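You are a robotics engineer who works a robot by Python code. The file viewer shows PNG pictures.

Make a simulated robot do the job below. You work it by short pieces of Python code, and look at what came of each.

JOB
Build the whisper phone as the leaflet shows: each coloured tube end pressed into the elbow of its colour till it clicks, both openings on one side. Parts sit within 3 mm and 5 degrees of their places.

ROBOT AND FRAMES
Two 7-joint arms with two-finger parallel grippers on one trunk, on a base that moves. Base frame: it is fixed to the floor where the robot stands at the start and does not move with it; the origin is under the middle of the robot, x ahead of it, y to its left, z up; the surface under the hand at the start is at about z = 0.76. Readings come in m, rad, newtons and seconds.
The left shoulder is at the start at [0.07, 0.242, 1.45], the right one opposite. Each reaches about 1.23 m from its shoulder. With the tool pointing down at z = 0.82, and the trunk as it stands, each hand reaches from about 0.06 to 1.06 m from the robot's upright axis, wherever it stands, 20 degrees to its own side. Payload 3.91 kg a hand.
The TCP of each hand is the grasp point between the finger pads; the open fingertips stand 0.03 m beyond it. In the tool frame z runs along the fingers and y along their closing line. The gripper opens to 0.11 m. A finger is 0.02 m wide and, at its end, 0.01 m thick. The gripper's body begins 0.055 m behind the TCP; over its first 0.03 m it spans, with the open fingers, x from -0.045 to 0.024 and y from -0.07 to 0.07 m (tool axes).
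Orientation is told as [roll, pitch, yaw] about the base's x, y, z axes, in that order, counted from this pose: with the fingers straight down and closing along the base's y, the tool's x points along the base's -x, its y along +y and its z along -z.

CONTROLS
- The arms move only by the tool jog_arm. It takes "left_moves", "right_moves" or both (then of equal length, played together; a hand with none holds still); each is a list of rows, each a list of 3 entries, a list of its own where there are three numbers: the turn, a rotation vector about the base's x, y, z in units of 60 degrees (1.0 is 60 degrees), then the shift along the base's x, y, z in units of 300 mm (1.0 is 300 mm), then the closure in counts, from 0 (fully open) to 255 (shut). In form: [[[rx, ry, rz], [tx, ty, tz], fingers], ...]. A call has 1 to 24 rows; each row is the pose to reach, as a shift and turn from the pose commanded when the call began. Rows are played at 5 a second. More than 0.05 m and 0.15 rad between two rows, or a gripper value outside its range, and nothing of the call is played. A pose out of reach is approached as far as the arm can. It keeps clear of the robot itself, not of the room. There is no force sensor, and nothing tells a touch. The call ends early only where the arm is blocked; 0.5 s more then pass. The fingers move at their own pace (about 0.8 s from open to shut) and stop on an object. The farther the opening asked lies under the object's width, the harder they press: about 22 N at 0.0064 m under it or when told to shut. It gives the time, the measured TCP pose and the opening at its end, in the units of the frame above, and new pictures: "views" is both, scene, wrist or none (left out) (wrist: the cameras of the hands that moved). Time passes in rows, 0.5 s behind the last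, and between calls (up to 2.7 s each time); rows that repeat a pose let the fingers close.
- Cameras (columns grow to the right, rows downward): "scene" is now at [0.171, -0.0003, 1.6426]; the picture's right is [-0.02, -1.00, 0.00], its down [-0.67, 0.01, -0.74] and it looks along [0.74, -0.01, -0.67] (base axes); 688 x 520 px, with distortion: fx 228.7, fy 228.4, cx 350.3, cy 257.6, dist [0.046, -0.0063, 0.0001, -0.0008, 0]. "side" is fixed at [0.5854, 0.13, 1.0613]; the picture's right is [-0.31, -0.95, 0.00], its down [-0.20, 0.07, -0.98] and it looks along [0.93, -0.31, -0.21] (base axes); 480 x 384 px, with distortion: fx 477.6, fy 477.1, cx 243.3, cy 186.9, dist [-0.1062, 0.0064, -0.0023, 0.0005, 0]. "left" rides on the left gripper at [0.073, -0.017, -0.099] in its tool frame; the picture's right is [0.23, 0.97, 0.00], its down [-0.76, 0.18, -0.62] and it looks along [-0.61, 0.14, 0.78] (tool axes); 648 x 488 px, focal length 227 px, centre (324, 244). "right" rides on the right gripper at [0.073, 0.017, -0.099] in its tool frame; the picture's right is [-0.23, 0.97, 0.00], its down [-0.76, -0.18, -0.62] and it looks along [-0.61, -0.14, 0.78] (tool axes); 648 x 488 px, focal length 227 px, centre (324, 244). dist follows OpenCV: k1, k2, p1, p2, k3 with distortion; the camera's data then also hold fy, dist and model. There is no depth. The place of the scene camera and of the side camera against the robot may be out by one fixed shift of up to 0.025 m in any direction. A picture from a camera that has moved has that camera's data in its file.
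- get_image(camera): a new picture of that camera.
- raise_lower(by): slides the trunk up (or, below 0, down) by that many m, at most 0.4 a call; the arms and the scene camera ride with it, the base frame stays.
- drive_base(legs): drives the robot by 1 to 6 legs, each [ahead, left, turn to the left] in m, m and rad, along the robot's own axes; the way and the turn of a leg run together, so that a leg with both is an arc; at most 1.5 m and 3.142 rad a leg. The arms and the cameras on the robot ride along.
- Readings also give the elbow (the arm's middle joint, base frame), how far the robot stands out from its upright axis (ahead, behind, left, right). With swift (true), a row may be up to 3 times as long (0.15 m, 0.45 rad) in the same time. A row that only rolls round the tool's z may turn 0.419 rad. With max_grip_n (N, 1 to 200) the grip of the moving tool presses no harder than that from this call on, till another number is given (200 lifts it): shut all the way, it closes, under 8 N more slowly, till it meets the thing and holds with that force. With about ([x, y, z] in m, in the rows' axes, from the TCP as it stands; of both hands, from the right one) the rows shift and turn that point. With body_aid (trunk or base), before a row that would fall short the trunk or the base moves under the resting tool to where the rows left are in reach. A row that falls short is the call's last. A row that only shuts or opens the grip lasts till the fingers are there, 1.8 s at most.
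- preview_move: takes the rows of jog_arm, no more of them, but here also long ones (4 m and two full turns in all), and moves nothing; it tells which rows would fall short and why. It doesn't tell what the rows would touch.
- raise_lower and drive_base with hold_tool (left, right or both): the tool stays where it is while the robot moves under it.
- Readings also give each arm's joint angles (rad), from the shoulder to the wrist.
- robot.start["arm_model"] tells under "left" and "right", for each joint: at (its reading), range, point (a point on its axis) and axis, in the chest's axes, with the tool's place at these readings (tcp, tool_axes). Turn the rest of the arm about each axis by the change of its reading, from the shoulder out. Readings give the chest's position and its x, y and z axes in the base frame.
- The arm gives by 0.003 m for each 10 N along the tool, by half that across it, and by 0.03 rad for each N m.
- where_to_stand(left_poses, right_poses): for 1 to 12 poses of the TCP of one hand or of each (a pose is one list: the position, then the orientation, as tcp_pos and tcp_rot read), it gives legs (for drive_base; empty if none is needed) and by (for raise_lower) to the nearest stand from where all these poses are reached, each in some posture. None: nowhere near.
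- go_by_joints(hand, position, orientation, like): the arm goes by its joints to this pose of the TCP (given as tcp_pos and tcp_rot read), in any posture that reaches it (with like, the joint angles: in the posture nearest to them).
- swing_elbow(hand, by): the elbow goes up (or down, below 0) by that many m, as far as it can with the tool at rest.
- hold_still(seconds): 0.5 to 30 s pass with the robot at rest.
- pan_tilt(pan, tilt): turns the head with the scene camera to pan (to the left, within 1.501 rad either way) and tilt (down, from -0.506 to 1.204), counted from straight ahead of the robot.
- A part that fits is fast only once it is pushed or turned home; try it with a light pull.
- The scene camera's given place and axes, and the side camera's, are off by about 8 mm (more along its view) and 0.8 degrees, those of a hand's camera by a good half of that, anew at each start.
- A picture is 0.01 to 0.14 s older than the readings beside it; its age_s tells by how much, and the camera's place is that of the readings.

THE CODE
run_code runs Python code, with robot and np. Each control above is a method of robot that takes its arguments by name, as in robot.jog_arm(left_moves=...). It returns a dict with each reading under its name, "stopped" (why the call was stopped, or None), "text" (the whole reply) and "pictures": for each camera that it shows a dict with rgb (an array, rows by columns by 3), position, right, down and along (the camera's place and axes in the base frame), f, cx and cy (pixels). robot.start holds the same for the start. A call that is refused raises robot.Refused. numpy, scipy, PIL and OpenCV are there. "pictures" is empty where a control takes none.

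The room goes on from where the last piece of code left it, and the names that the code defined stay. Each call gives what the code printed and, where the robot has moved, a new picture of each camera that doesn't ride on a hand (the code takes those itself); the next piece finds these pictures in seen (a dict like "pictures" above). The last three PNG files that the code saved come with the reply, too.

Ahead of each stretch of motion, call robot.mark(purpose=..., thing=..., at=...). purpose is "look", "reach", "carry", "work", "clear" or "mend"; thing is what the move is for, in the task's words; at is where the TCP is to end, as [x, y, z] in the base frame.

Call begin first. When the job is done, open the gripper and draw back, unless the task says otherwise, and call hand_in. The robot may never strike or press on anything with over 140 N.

Request:
begin()

```text
The code runs in /workdir/runs/start0.
clock: 0.0
left_tcp_pos: [0.7363, 0.2527, 0.9883]
left_tcp_rot: [-0.001, 0.002, 0.0]
left_width: 0.1099
left_joint angles: [0.67, 0.719, -0.85, 1.782, 0.951, -1.712, 0.773]
left_elbow: [0.3523, 0.5777, 1.1324]
right_tcp_pos: [0.4955, -0.2193, 0.9199]
right_tcp_rot: [-0.002, 0.002, 0.0]
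right_width: 0.1098
right_joint angles: [-0.096, 0.3, -0.237, 2.203, 0.295, -2.011, 0.405]
right_elbow: [0.0565, -0.3924, 0.9332]
trunk travel left (down, up): [-0.895, 0.045]
robot x, y, heading: [0.0036, -0.002, 0.005]
stands out: [0.798, 0.27, 0.679, 0.474]
chest position: [0.01, 0.002, 1.4494]
chest axes: [[1.0, 0.0, -0.0065], [0.0, 1.0, -0.0011], [0.0065, 0.0011, 1.0]]
head pan, tilt: [-0.019, 0.728]
at 0 s; pictures: scene, side
```

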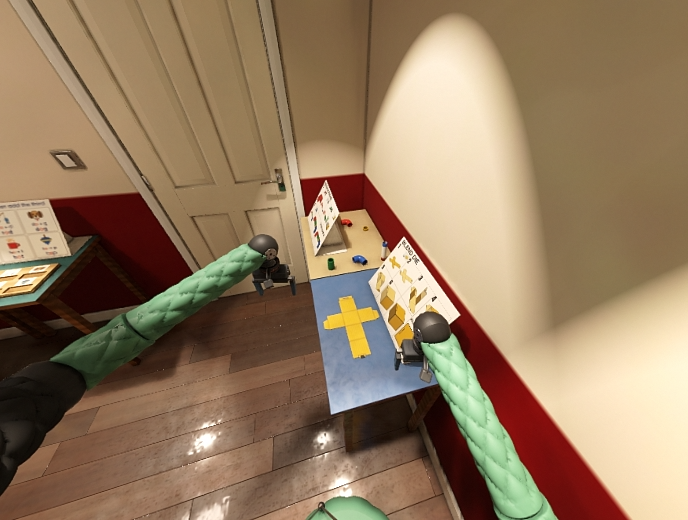

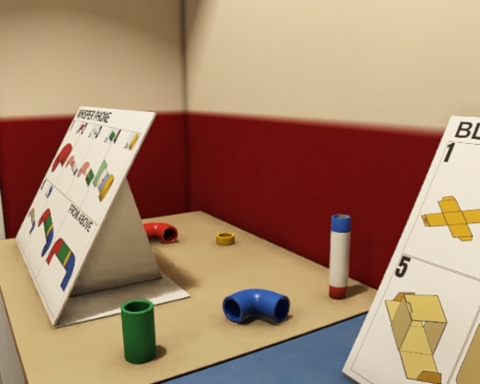

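```python
from PIL import Image
import cv2, json
print(robot.start.keys())
for k,v in robot.start.items():
    if k not in('pictures','text'): print(k, v)
P=robot.start['pictures']
for k,v in P.items():
    print(k,{a:b for a,b in v.items() if a!='rgb'})
def save(img,name,box=None,s=3):
    if box: img=img[box[1]:box[3],box[0]:box[2]]
    Image.fromarray(cv2.resize(img,None,fx=s,fy=s,interpolation=cv2.INTER_CUBIC)).save(name)
save(P['side']['rgb'],'side.png',s=3)
save(P['scene']['rgb'],'sc.png',(280,160,480,420),s=5)
```

```text
dict_keys(['stopped', 'text', 'clock', 'left_tcp_pos', 'left_tcp_rot', 'left_width', 'left_joint angles', 'left_elbow', 'right_tcp_pos', 'right_tcp_rot', 'right_width', 'right_joint angles', 'right_elbow', 'trunk travel left (down, up)', 'robot x, y, heading', 'stands out', 'chest position', 'chest axes', 'head pan, tilt', 'pictures', 'arm_model'])
stopped None
clock 0.0
left_tcp_pos [0.7363, 0.2527, 0.9883]
left_tcp_rot [-0.001, 0.002, 0.0]
left_width 0.1099
left_joint angles [0.67, 0.719, -0.85, 1.782, 0.951, -1.712, 0.773]
left_elbow [0.3523, 0.5777, 1.1324]
right_tcp_pos [0.4955, -0.2193, 0.9199]
right_tcp_rot [-0.002, 0.002, 0.0]
right_width 0.1098
right_joint angles [-0.096, 0.3, -0.237, 2.203, 0.295, -2.011, 0.405]
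right_elbow [0.0565, -0.3924, 0.9332]
trunk travel left (down, up) [-0.895, 0.045]
robot x, y, heading [0.0036, -0.002, 0.005]
stands out [0.798, 0.27, 0.679, 0.474]
chest position [0.01, 0.002, 1.4494]
chest axes [[1.0, 0.0, -0.0065], [0.0, 1.0, -0.0011], [0.0065, 0.0011, 1.0]]
head pan, tilt [-0.019, 0.728]
arm_model {'left': {'at': [0.67003, 0.71908, -0.85015, 1.78198, 0.95051, -1.71252, 0.77248], 'range': [[-1.15192, 2.96706], [-0.40143, 2.56563], [-2.56563, 2.56563], [0.03491, 2.51327], [-2.86234, 2.86234], [-2.00713, 2.00713], [-3.00197, 3.00197]], 'point': [[0.0605, 0.1543, 0.0013], [0.0605, 0.2409, 0.0014], [0.137, 0.3479, -0.0937], [0.3459, 0.5765, -0.3145], [0.4824, 0.4857, -0.3117], [0.7226, 0.2511, -0.2612], [0.7232, 0.2512, -0.3162]], 'axis': [[0.0, -1.0, -0.0011], [0.7797, -0.0007, 0.6262], [-0.4711, -0.6594, 0.5859], [-0.3136, -0.4956, -0.81], [-0.7074, 0.6909, -0.1489], [-0.6977, -0.7163, -0.0093], [-0.012, -0.0012, 0.9999]], 'slides': [False, False, False, False, False, False, False], 'tcp': [0.7248, 0.2513, -0.4512], 'tool_axes': [[-0.9999, -0.0002, -0.012], [-0.0002, 1.0, 0.0012], [0.012, 0.0012, -0.9999]]}, 'right': {'at': [-0.09599, 0.30037, -0.23736, 2.20173, 0.29409, -2.00992, 0.40422], 'range': [[-1.15192, 2.96706], [-0.40143, 2.56563], [-2.56563, 2.56563], [0.03491, 2.51327], [-2.86234, 2.86234], [-2.00713, 2.00713], [-3.00197, 3.00197]], 'point': [[0.0605, -0.1575, 0.001], [0.0605, -0.2441, 0.0009], [0.0467, -0.2919, -0.1536], [0.0501, -0.3952, -0.5196], [0.2007, -0.3423, -0.482], [0.4814, -0.2217, -0.3342], [0.4821, -0.2216, -0.3892]], 'axis': [[0.0, -1.0, -0.0011], [-0.996, -0.0001, 0.0894], [-0.0854, -0.2948, -0.9517], [0.26, -0.9287, 0.2644], [0.827, 0.3555, 0.4355], [0.3933, -0.9194, 0.0036], [0.012, 0.0012, -0.9999]], 'slides': [False, False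, False, False, False, False, False], 'tcp': [0.4837, -0.2214, -0.5241], 'tool_axes': [[-0.9999, 0.0, -0.012], [0.0, 1.0, 0.0012], [0.012, 0.0012, -0.9999]]}}
scene {'position': array([ 1.7100e-01, -3.0000e-04,  1.6426e+00]), 'right': array([-0.0187, -0.9998,  0.0012]), 'down': array([-0.67  ,  0.0116, -0.7423]), 'along': array([ 0.7421, -0.0147, -0.6701]), 'f': 228.7, 'cx': 350.3, 'cy': 257.6, 'fy': 228.4, 'dist': array([ 0.046 , -0.0063,  0.0001, -0.0008,  0.    ]), 'model': 'radial', 'age_s': 0.054}
right {'position': array([ 0.4222, -0.2026,  1.0175]), 'right': array([2.272e-01, 9.738e-01, 2.000e-04]), 'down': array([ 0.7621, -0.178 ,  0.6224]), 'along': array([ 0.6062, -0.1413, -0.7826]), 'f': 227.3, 'cx': 324.0, 'cy': 244.0, 'age_s': 0.032}
left {'position': array([0.6659, 0.2369, 1.0863]), 'right': array([-2.281e-01,  9.736e-01, -3.000e-04]), 'down': array([0.763 , 0.1789, 0.621 ]), 'along': array([ 0.6048,  0.1414, -0.7837]), 'f': 227.3, 'cx': 324.0, 'cy': 244.0, 'age_s': 0.048}
side {'position': array([0.5854, 0.13  , 1.0613]), 'right': array([-0.3126, -0.9499,  0.    ]), 'down': array([-0.1983,  0.0653, -0.978 ]), 'along': array([ 0.9289, -0.3057, -0.2087]), 'f': 477.6, 'cx': 243.3, 'cy': 186.9, 'fy': 477.1, 'dist': array([-0.1062,  0.0064, -0.0023,  0.0005,  0.    ]), 'model': 'radial', 'age_s': 0.098}
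at 0 s; pictures: side.png, sc.png
```

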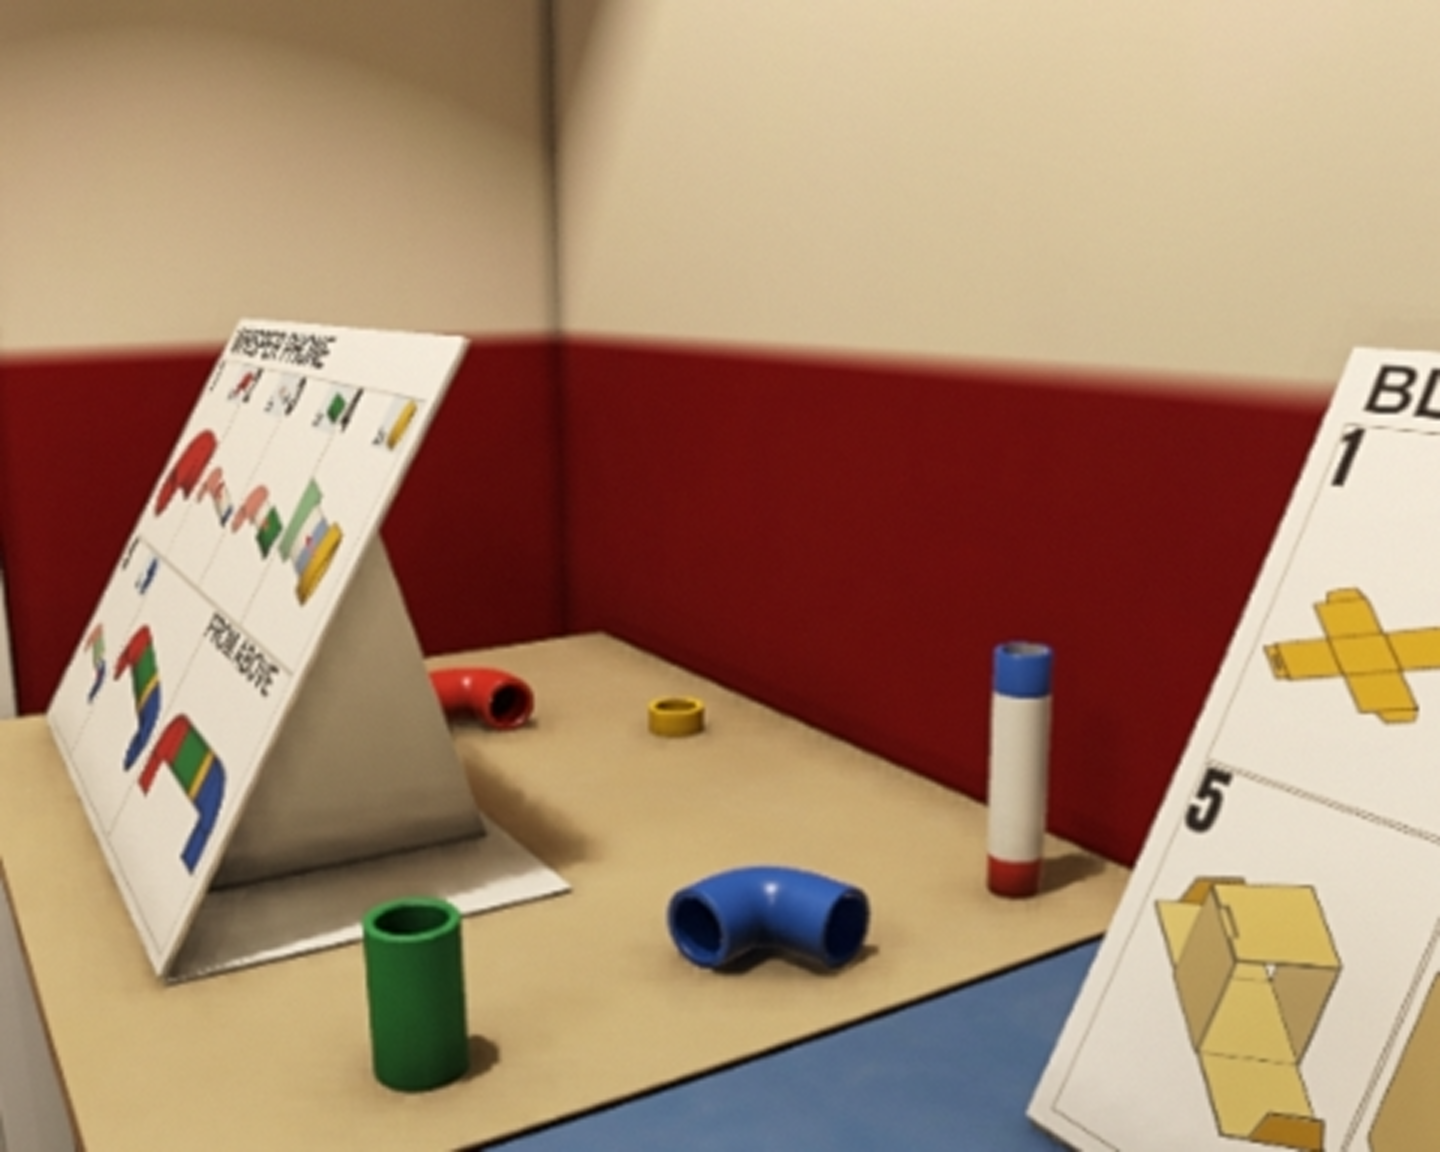

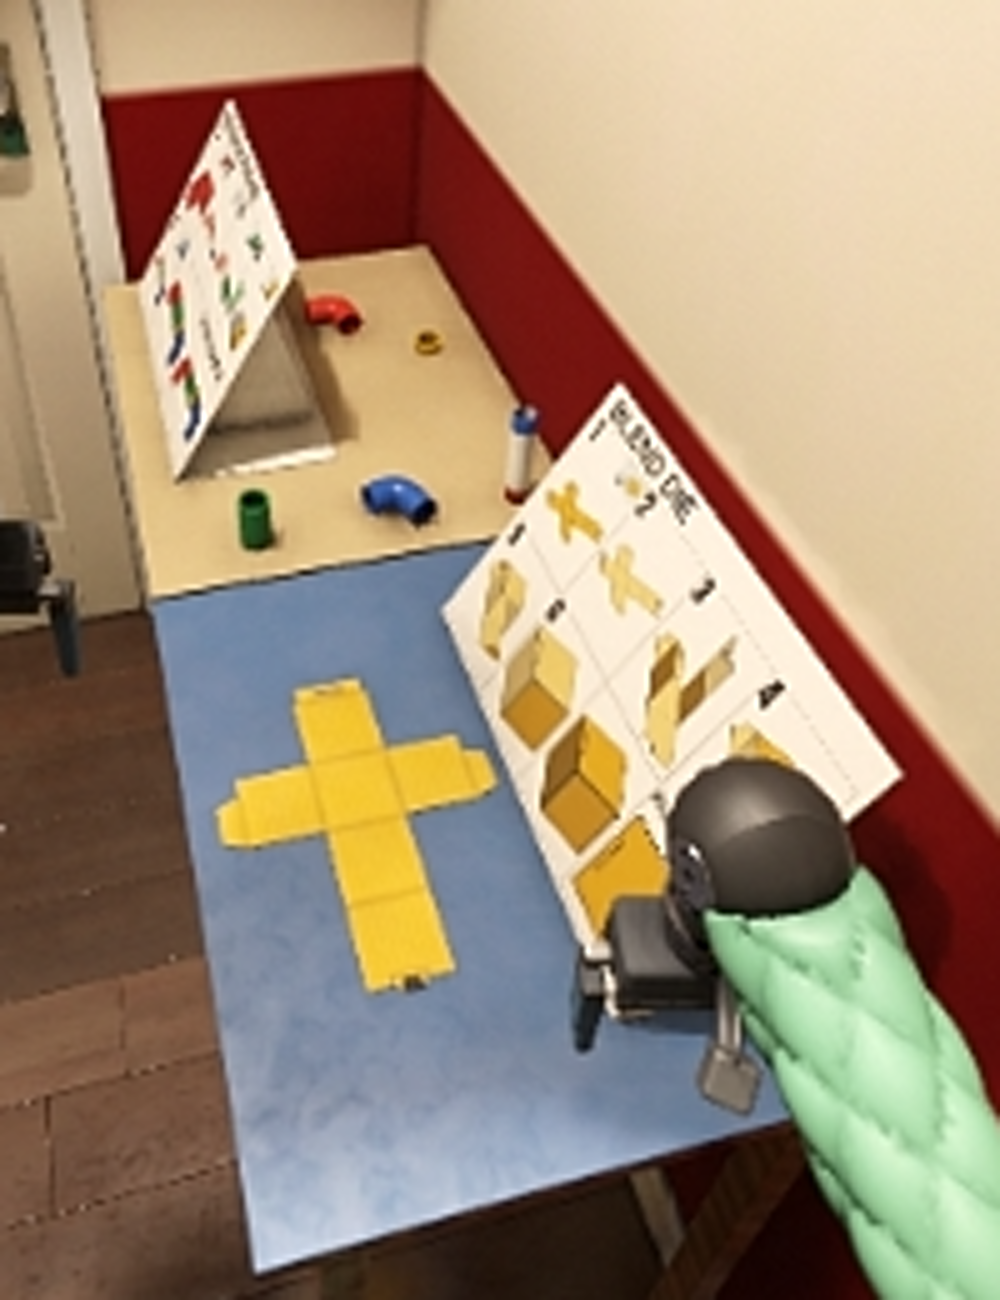

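```python
save(P['left']['rgb'],'l.png',s=2)
save(P['right']['rgb'],'r.png',s=2)
save(P['scene']['rgb'],'sc.png',s=2)
def ray(c,u,v):
    fy=c.get('fy',c['f'])
    K=np.array([[c['f'],0,c['cx']],[0,fy,c['cy']],[0,0,1.]])
    d=np.array(c.get('dist',np.zeros(5)),float)
    p=cv2.undistortPointsIter(np.array([[[u,v]]],float),K,d,None,None,(3,100,1e-10))[0,0]
    r=p[0]*np.array(c['right'])+p[1]*np.array(c['down'])+np.array(c['along'])
    return r/np.linalg.norm(r)
def onz(c,u,v,z):
    r=ray(c,u,v); o=np.array(c['position']); return o+r*(z-o[2])/r[2]
def proj(c,X):
    X=np.atleast_2d(X)-np.array(c['position'])
    x=X@np.array(c['right']);y=X@np.array(c['down']);z=X@np.array(c['along'])
    x=x/z;y=y/z
    k1,k2,p1,p2,k3=c.get('dist',np.zeros(5))
    r2=x*x+y*y; k=1+k1*r2+k2*r2**2+k3*r2**3
    xd=x*k+2*p1*x*y+p2*(r2+2*x*x); yd=y*k+p1*(r2+2*y*y)+2*p2*x*y
    return np.c_[c['f']*xd+c['cx'],c.get('fy',c['f'])*yd+c['cy']]
def tri(obs):
    A=np.zeros((3,3));b=np.zeros(3)
    for c,u,v in obs:
        r=ray(c,u,v);M=np.eye(3)-np.outer(r,r);A+=M;b+=M@np.array(c['position'])
    X=np.linalg.solve(A,b)
    return X,[np.round(proj(c,X)[0]-[u,v],1) for c,u,v in obs]
S0=P['scene'];D0=P['side']
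f=lambda x,y:(280+x/5-.4,160+y/5-.4)
g=lambda x,y:(x/3-.33,y/3-.33)
for n,a,b in [('green top',(255,498),(412,918)),('tube top',(525,412),(1024,650)),('yellow',(428,338),(676,707)),('leaf near bottom',(177,480),(165,978)),('leaf near top',(298,268),(467,340)),('leaf far top',(231,100),(241,320)),('table far right',(427,246),(600,632)),('blend top',(620,383),(1355,348)),('blend bot',(441,610),(1028,1113)),('red open',(350,323),(510,703)),('blue open',(425,511),(845,928))]:
    print(n,tri([(S0,*f(*a)),(D0,*g(*b))]))
for n,a in [('table corner',(150,598)),('t far left',(105,287)),('blue near left',(255,1273)),('blue near right',(790,1120))]:
    print(n,onz(S0,*f(*a),0.76))
```

```text
green top (array([1.06149006, 0.08905361, 0.83095352]), [array([-0.6, -0.3]), array([3.3, 1.1])])
tube top (array([ 1.14310965, -0.20065619,  0.88109436]), [array([-0.7, -0.8]), array([3.4, 2.3])])
yellow (array([ 1.44319208, -0.12001884,  0.77092758]), [array([-0.7, -0.5]), array([2.7, 1.3])])
leaf near bottom (array([1.15383953, 0.18458788, 0.77430843]), [array([-0.5, -0.1]), array([2.2, 0.2])])
leaf near top (array([1.19750656, 0.04121031, 1.02583973]), [array([-0.9, -0.3]), array([3.7, 1.1])])
leaf far top (array([1.61978948, 0.13656627, 1.02020371]), [array([-0.9, -0.2]), array([3. , 0.5])])
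table far right (array([ 1.72005261, -0.13564851,  0.75007358]), [array([-0.9, -0.5]), array([3. , 1.2])])
blend top (array([ 1.00073553, -0.25214082,  1.02693712]), [array([-1. , -1.2]), array([5.4, 3.6])])
blend bot (array([ 0.95675613, -0.10277397,  0.77351915]), [array([-0.5, -1. ]), array([3.8, 4.4])])
red open (array([ 1.47191101, -0.01601608,  0.77578512]), [array([-0.7, -0.4]), array([2.7, 1. ])])
blue open (array([ 1.09697898, -0.09413872,  0.77971858]), [array([-0.7, -0.8]), array([3.6, 2.8])])
table corner [0.98426264 0.19509748 0.76      ]
t far left [1.58730551 0.3266228  0.76      ]
blue near left [0.39246104 0.05795494 0.76      ]
blue near right [ 0.4774573  -0.31615269  0.76      ]
at 0 s; pictures: l.png, r.png, sc.png
```

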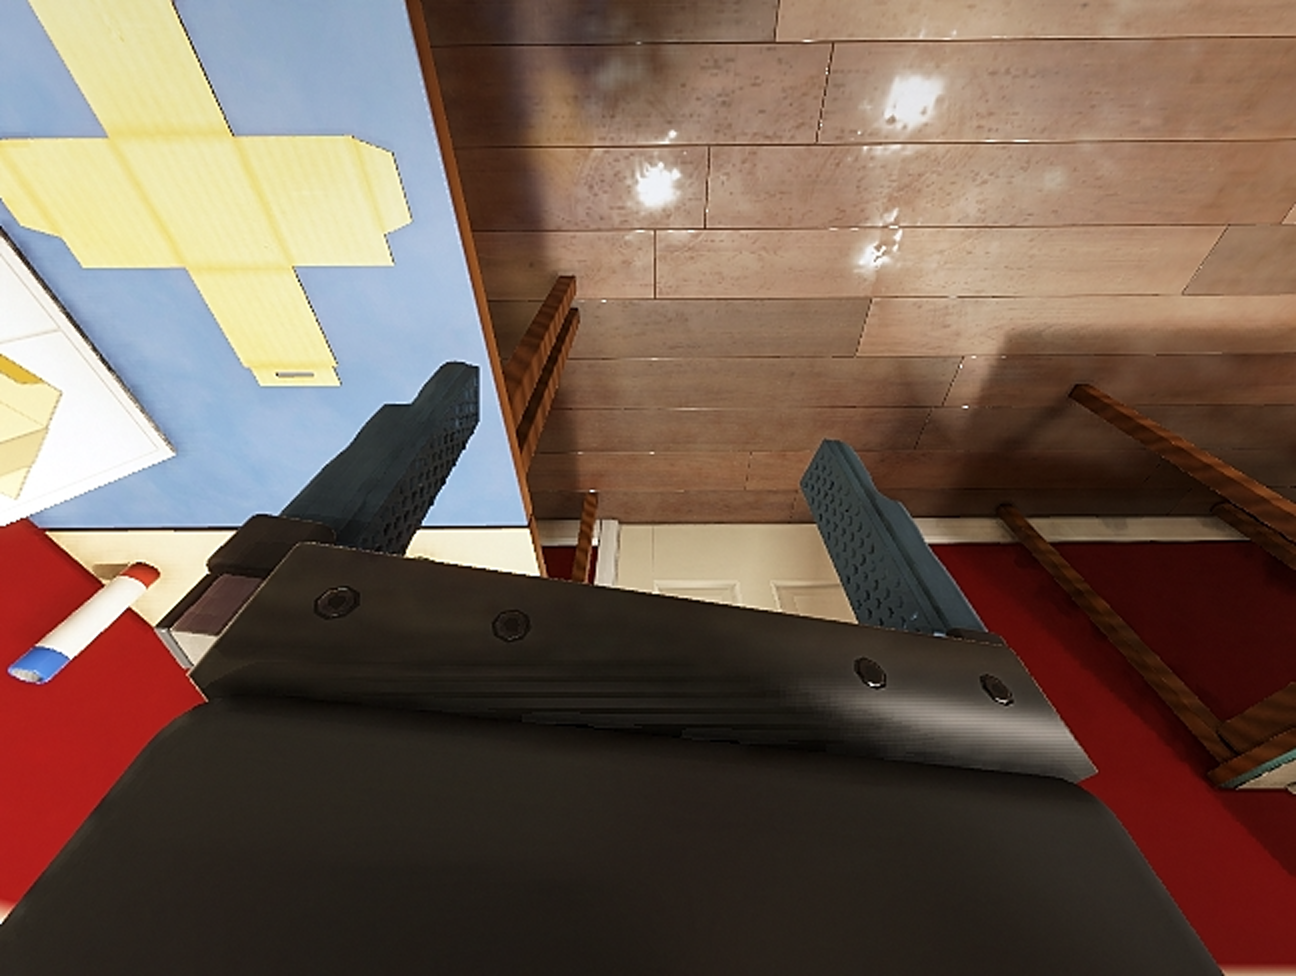

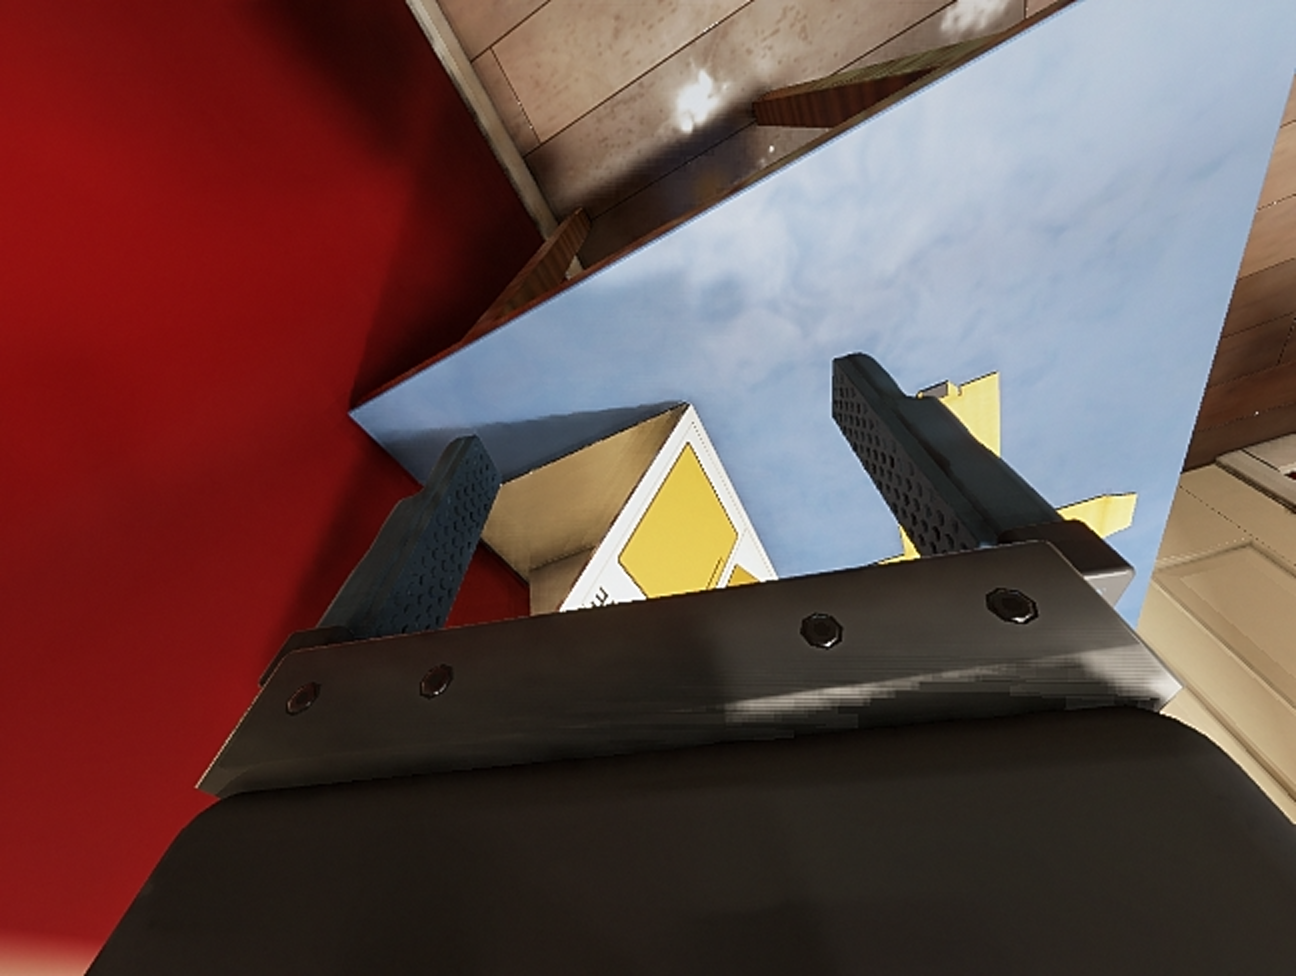

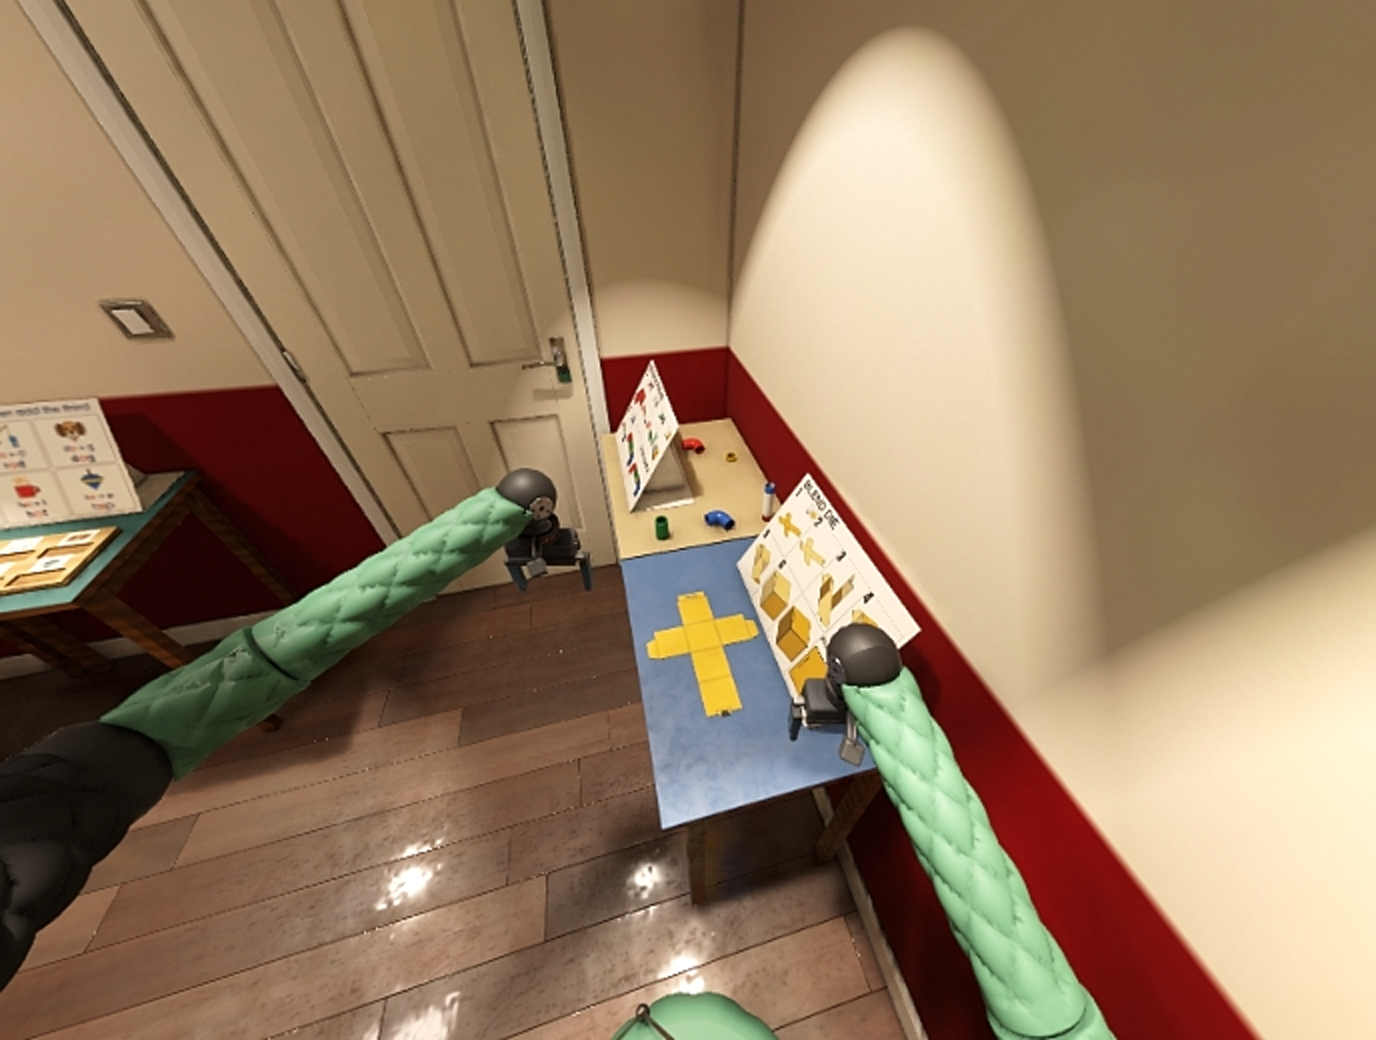

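```python
ims=[robot.get_image(camera='side') for i in range(8)]
print(ims[0].keys())
avg=np.mean([i['pictures']['side']['rgb'].astype(float) for i in ims],0)
side_avg=avg.astype(np.uint8)
src=np.float32([g(241,320),g(467,340),g(165,978),g(48,718)])
dst=np.float32([[0,0],[1300,0],[1300,900],[0,900]])
H=cv2.getPerspectiveTransform(src,dst)
Image.fromarray(cv2.warpPerspective(side_avg,H,(1300,900),flags=cv2.INTER_CUBIC)).save('leaf.png')
save(side_avg,'parts.png',(110,200,370,375),s=5)
```

```text
dict_keys(['stopped', 'text', 'taken', 'pictures'])
at 0 s; pictures: leaf.png, parts.png
```

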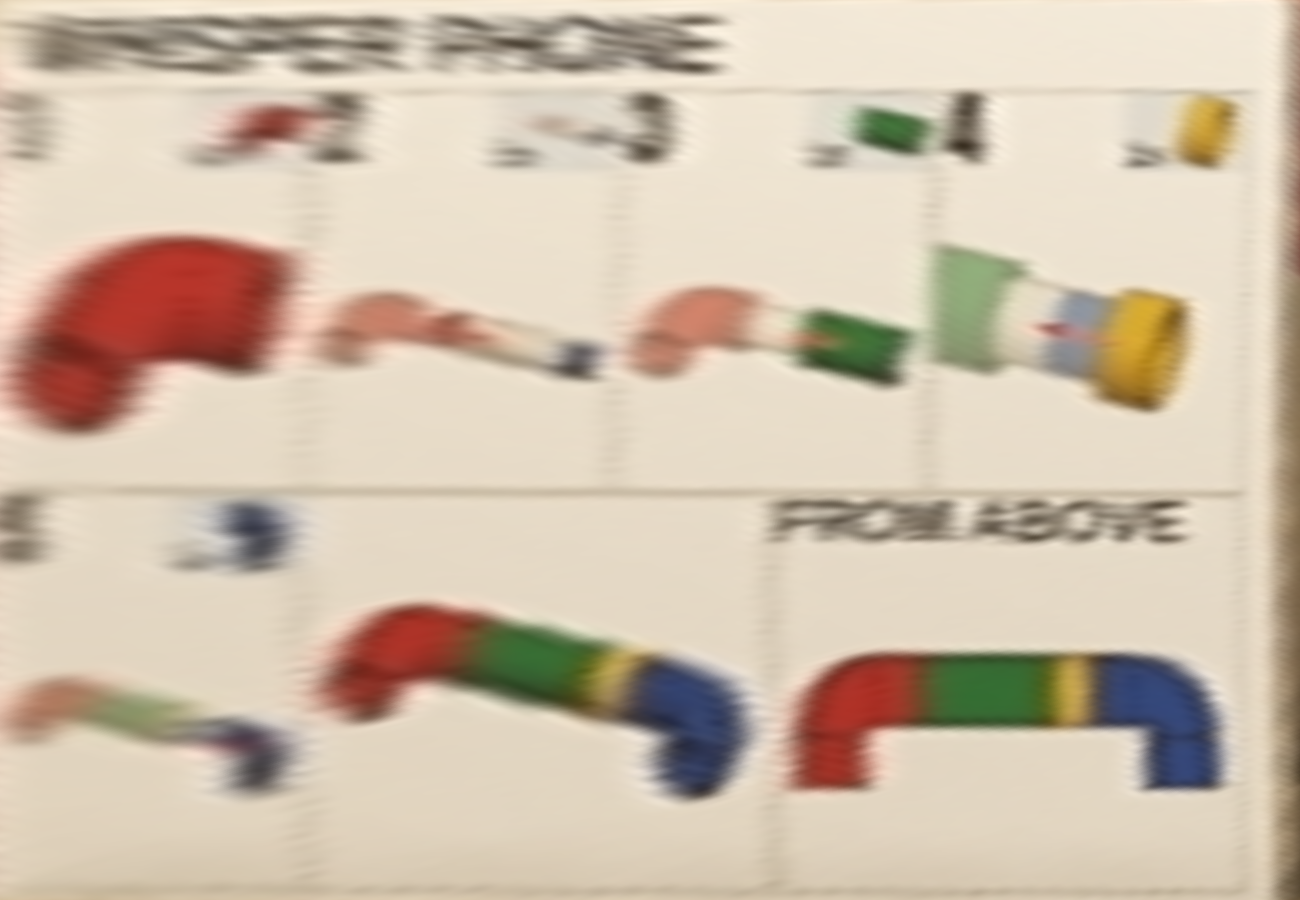

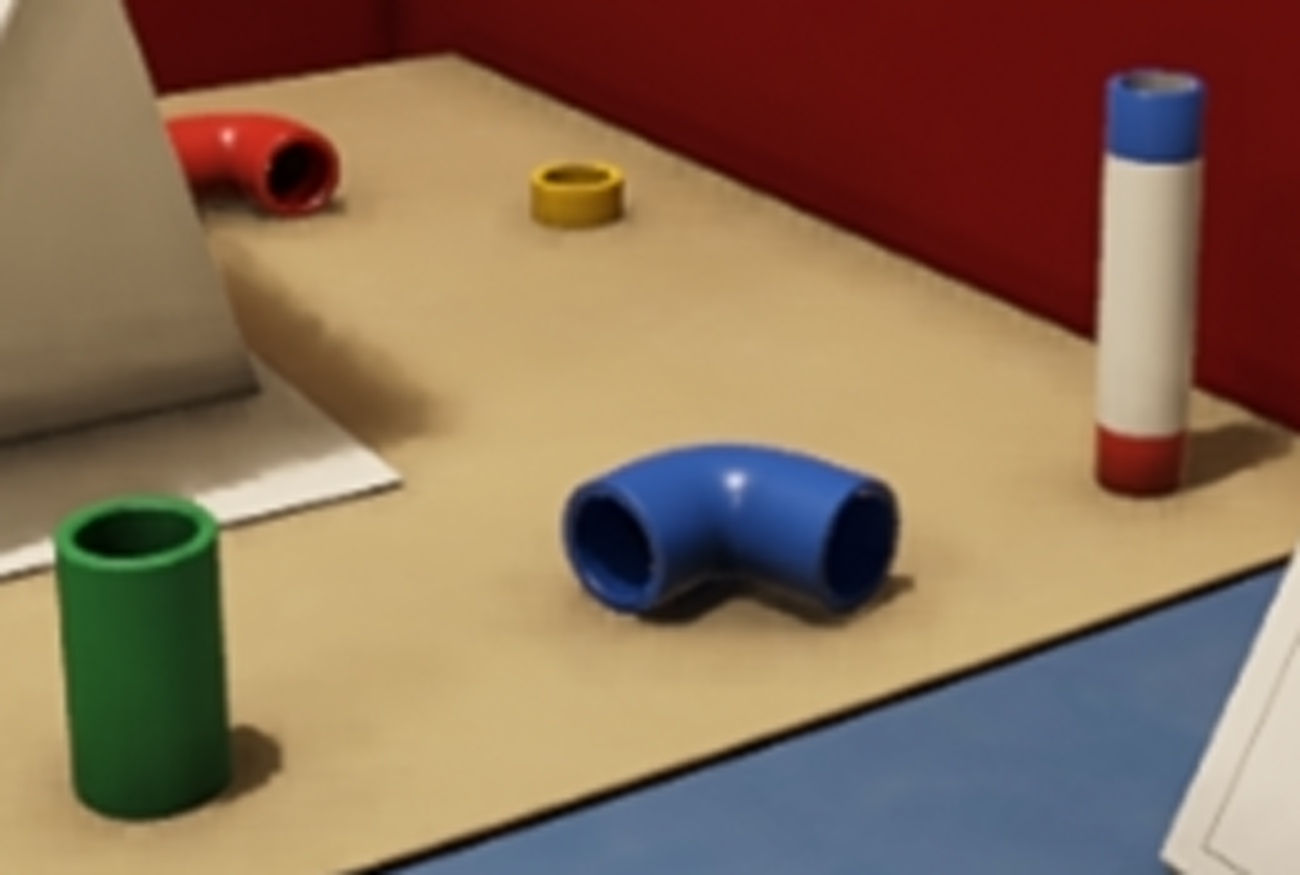

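```python
th=np.arctan2(0.3266-0.058,1.5873-0.3925);print(np.degrees(th))
A_=np.array([np.cos(th),np.sin(th),0]);N_=np.array([-np.sin(th),np.cos(th),0]);Z_=np.array([0,0,1.])
RM=np.c_[A_,N_,Z_]
room=lambda p:np.round(np.array(p)@RM,3)
h=lambda x,y:(x/2-.25,y/2-.25)
for n,a,z in [('door bottom r',(610,563),0),('door bottom l',(445,594),0),('wall base left',(200,640),0),('wall base left2',(10,678),0),('green table far r',(196,470),.76),('green table near r',(82,600),.76),('green leg',(272,728),0),('skirting right',(880,990),0),('skirt r2',(830,860),0),('table far right',(729,418),.76),('table far left',(602,434),.76),('blue leg',(700,902),0),('base front',(690,993),0.3),('blend near bottom',(795,697),.76)]:
    print(n,room(onz(S0,*h(*a),z)))
R0=P['right'];L0=P['left']
for n,a,z in [('blue corner wall',(350,411),.76),('blend near bottom',(688,402),.76),('skirt',(555,225),0)]:
    print('R',n,room(onz(R0,*h(*a),z)))
for n,a,z in [('table join',(528,526),.76),('door bottom',(620,522),0),('door bottom',(900,522),0),('tube base',(145,572),.76),('blend far bottom',(175,455),.76),('table back',(45,530),.76),('leg',(1078,388),0)]:
    print('L',n,room(onz(L0,*h(*a),z)))
print('corner',room(tri([(S0,*f(421,67)),(D0,*g(560,335))])[0]))
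print('tube top', room(tri([(S0,*f(525,412)),(L0,*h(27,672))])[0]), room(tri([(D0,*g(1024,650)),(L0,*h(27,672))])[0]))
print('blend far bot',room(tri([(S0,*f(441,610)),(L0,*h(175,455))])[0]),room(tri([(D0,*g(1028,1113)),(L0,*h(175,455))])[0]))
for a in [(523,367),(560,360)]:
    r=ray(S0,*h(*a));o=S0['position']
    for aa in (1.62,1.68):
        t=(aa-o@A_)/(r@A_);print('handle',room(o+t*r))
print(robot.preview_move(left_moves=[[[0,0,0],[-0.5,0,0.3],0]]))
```

```text
12.669885036040203
door bottom r [1.708 0.033 0.   ]
door bottom l [1.698 0.756 0.   ]
wall base left [1.687 1.635 0.   ]
wall base left2 [1.669 2.189 0.   ]
green table far r [1.687 1.187 0.76 ]
green table near r [1.17  1.162 0.76 ]
green leg [1.222 1.22  0.   ]
skirting right [ 0.148 -0.486  0.   ]
skirt r2 [ 0.406 -0.481  0.   ]
table far right [ 1.625 -0.504  0.76 ]
table far left [ 1.623 -0.031  0.76 ]
blue leg [ 0.405 -0.096  0.   ]
base front [ 0.235 -0.034  0.3  ]
blend near bottom [ 0.549 -0.325  0.76 ]
R blue corner wall [ 0.412 -0.523  0.76 ]
R blend near bottom [ 0.5   -0.327  0.76 ]
R skirt [ 0.423 -0.52   0.   ]
L table join [ 1.008 -0.03   0.76 ]
L door bottom [1.702e+00 1.000e-03 0.000e+00]
L door bottom [1.693 0.908 0.   ]
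L tube base [ 1.079 -0.452  0.76 ]
L blend far bottom [ 0.927 -0.323  0.76 ]
L table back [ 1.018 -0.508  0.76 ]
L leg [1.22  1.203 0.   ]
corner [ 1.721 -0.511  0.994]
tube top [ 1.075 -0.452  0.875] [ 1.061 -0.429  0.887]
blend far bot [ 0.92  -0.316  0.762] [ 0.923 -0.315  0.768]
handle [1.62  0.169 1.029]
handle [1.68  0.178 1.003]
handle [1.62  0.057 1.04 ]
handle [1.68  0.061 1.016]
{'stopped': None, 'text': 'every row is in reach', 'every row is in reach': '', 'pictures': {}}
at 0 s; pictures: scene, side
```

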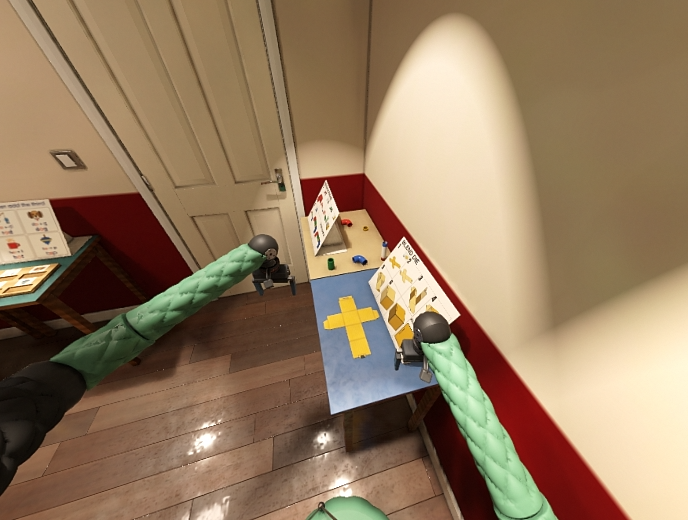

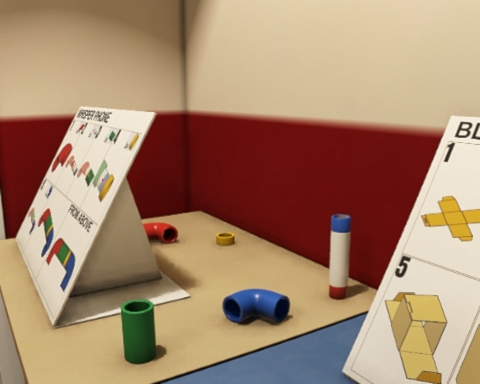

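```python
from scipy.spatial.transform import Rotation as Rot
from scipy.optimize import least_squares
AM=robot.start['arm_model']
def fk_chest(hand,q):
    m=AM[hand];R=np.eye(3);t=np.zeros(3);pts=[];axs=[]
    for i in range(7):
        p=np.array(m['point'][i]);ax=np.array(m['axis'][i]);ax=ax/np.linalg.norm(ax)
        pts.append(R@p+t);axs.append(R@ax)
        Ri=cv2.Rodrigues(ax*(q[i]-m['at'][i]))[0]
        t=R@(p-Ri@p)+t;R=R@Ri
    return R@np.array(m['tcp'])+t,R@np.array(m['tool_axes']).T,np.array(pts),np.array(axs)
R0T=np.diag([-1.,1,-1])
def rpy2R(r): return Rot.from_euler('xyz',r).as_matrix()@R0T
def R2rpy(R): return Rot.from_matrix(R@R0T.T).as_euler('xyz')
for hnd in('left','right'):
    p,R,pts,axs=fk_chest(hnd,AM[hnd]['at'])
    C=np.array(robot.start['chest axes']).T;c=np.array(robot.start['chest position'])
    print(C@p+c,R2rpy(C@R),C@pts[3]+c)
    print(np.linalg.norm(np.diff(np.r_[pts,[p]],axis=0),axis=1))
    p,R,pts,axs=fk_chest(hnd,np.zeros(7));print(np.round(pts,3),np.round(axs,2),p,np.round(R,2))
k=lambda x,y:(110+x/5-.4,200+y/5-.4)
for n,a in [('blue L',(612,548)),('blue R',(858,548)),('red R',(298,175))]:
    print(n,room(onz(D0,*k(*a),0.78)))
sc_avg=np.mean([robot.get_image(camera='scene')['pictures']['scene']['rgb'].astype(float) for i in range(8)],0).astype(np.uint8)
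save(sc_avg,'sc.png',(320,205,400,280),s=14)
```

```text
[0.7318672  0.25280368 0.99321237] [ 0.00010012 -0.00550061  0.00020242] [0.35385575 0.57815405 1.1320175 ]
[0.08660006 0.16231223 0.38032856 0.16396564 0.33953417 0.05500336
 0.13500952]
[[ 6.000e-02  1.540e-01  1.000e-03]
 [ 6.100e-02  2.410e-01  1.000e-03]
 [ 6.200e-02  2.410e-01 -1.610e-01]
 [ 1.010e-01  2.410e-01 -5.390e-01]
 [ 6.500e-02  2.420e-01 -6.990e-01]
 [ 6.700e-02  2.420e-01 -1.039e+00]
 [ 6.800e-02  2.420e-01 -1.094e+00]] [[ 0.   -1.   -0.  ]
 [ 1.   -0.    0.01]
 [-0.01 -0.    1.  ]
 [ 0.   -1.   -0.  ]
 [-0.01 -0.    1.  ]
 [-0.   -1.   -0.  ]
 [-0.01 -0.    1.  ]] [ 0.06846724  0.24230139 -1.22866235] [[-1.    0.    0.01]
 [ 0.    1.    0.  ]
 [-0.01  0.   -1.  ]]
[ 0.49029335 -0.21997651  0.92239949] [ 1.00019663e-04 -5.50071149e-03  2.42506841e-06] [ 0.0567226  -0.39377156  0.92990907]
[0.08660006 0.16231306 0.38031362 0.16398942 0.33938428 0.05500455
 0.13490964]
[[ 6.000e-02 -1.580e-01  1.000e-03]
 [ 6.100e-02 -2.440e-01  1.000e-03]
 [ 6.200e-02 -2.440e-01 -1.610e-01]
 [ 1.010e-01 -2.440e-01 -5.400e-01]
 [ 6.500e-02 -2.430e-01 -7.000e-01]
 [ 6.700e-02 -2.430e-01 -1.039e+00]
 [ 6.800e-02 -2.430e-01 -1.094e+00]] [[ 0.   -1.   -0.  ]
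 [-1.    0.   -0.01]
 [ 0.01  0.   -1.  ]
 [ 0.   -1.   -0.  ]
 [ 0.01  0.   -1.  ]
 [ 0.   -1.   -0.  ]
 [ 0.01  0.   -1.  ]] [ 0.06855361 -0.24276397 -1.22891211] [[-1.   -0.    0.01]
 [-0.    1.    0.  ]
 [-0.01  0.   -1.  ]]
blue L [ 1.09  -0.278  0.78 ]
blue R [ 1.058 -0.332  0.78 ]
red R [ 1.426 -0.329  0.78 ]
at 0 s; pictures: sc.png
```

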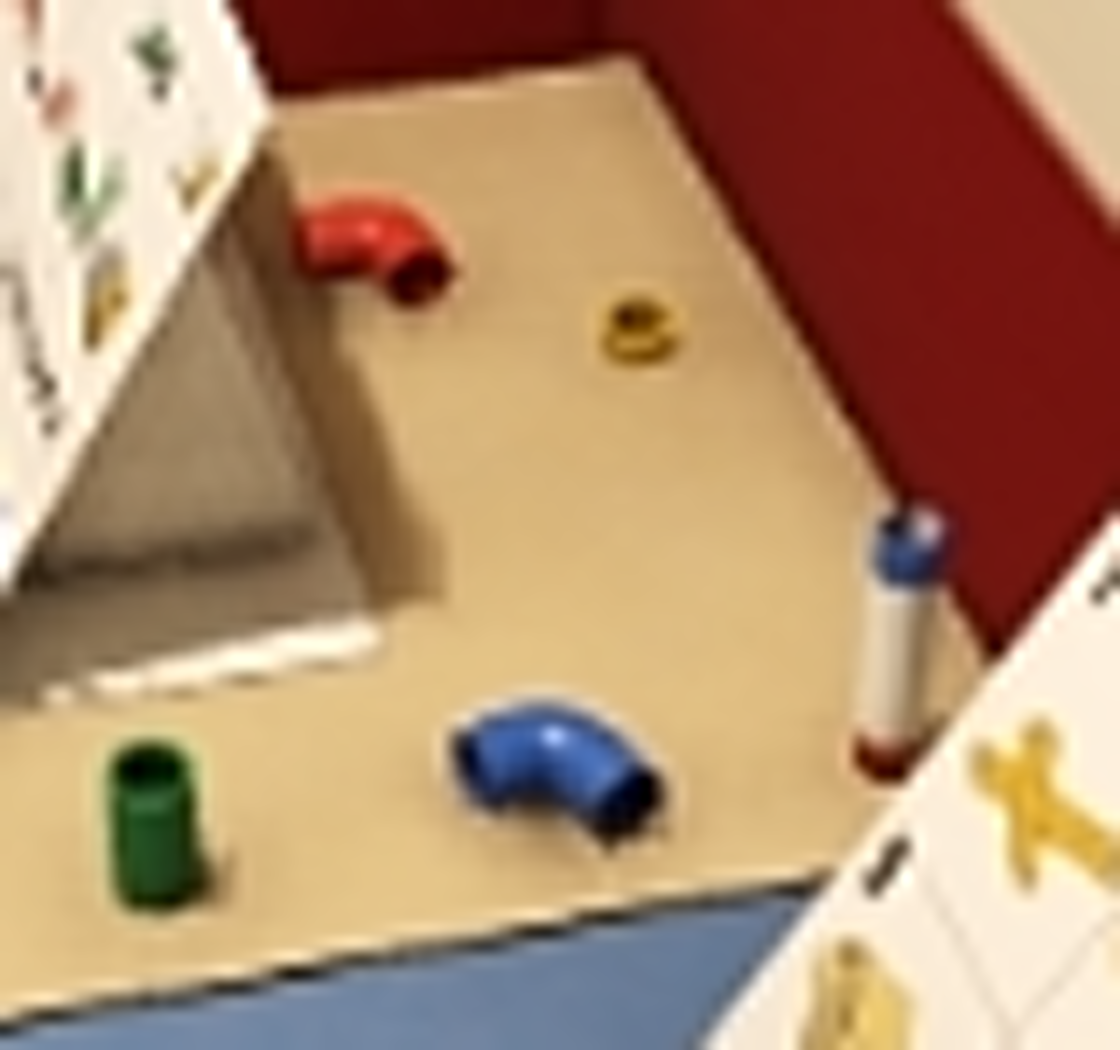

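```python
def grab(cam,n=8):
    L=[robot.get_image(camera=cam)['pictures'][cam] for i in range(n)]
    c=dict(L[-1]);c['f32']=np.mean([l['rgb'].astype(np.float32) for l in L],0);c['rgb']=np.clip(c['f32']+.5,0,255).astype(np.uint8)
    return c
D0=grab('side',30)
def zoom(img,box,s,gam=1.0):
    im=img[box[1]:box[3],box[0]:box[2]].astype(np.float32)
    im=cv2.resize(im,None,fx=s,fy=s,interpolation=cv2.INTER_LANCZOS4)
    return (255*np.clip(im/255,0,1)**gam).astype(np.uint8)
Image.fromarray(zoom(D0['f32'],(215,280,297,332),16,0.5)).save('b.png')
Image.fromarray(zoom(D0['f32'],(135,215,185,250),24,0.5)).save('r.png')
```

```text
at 0 s; pictures: b.png, r.png
```

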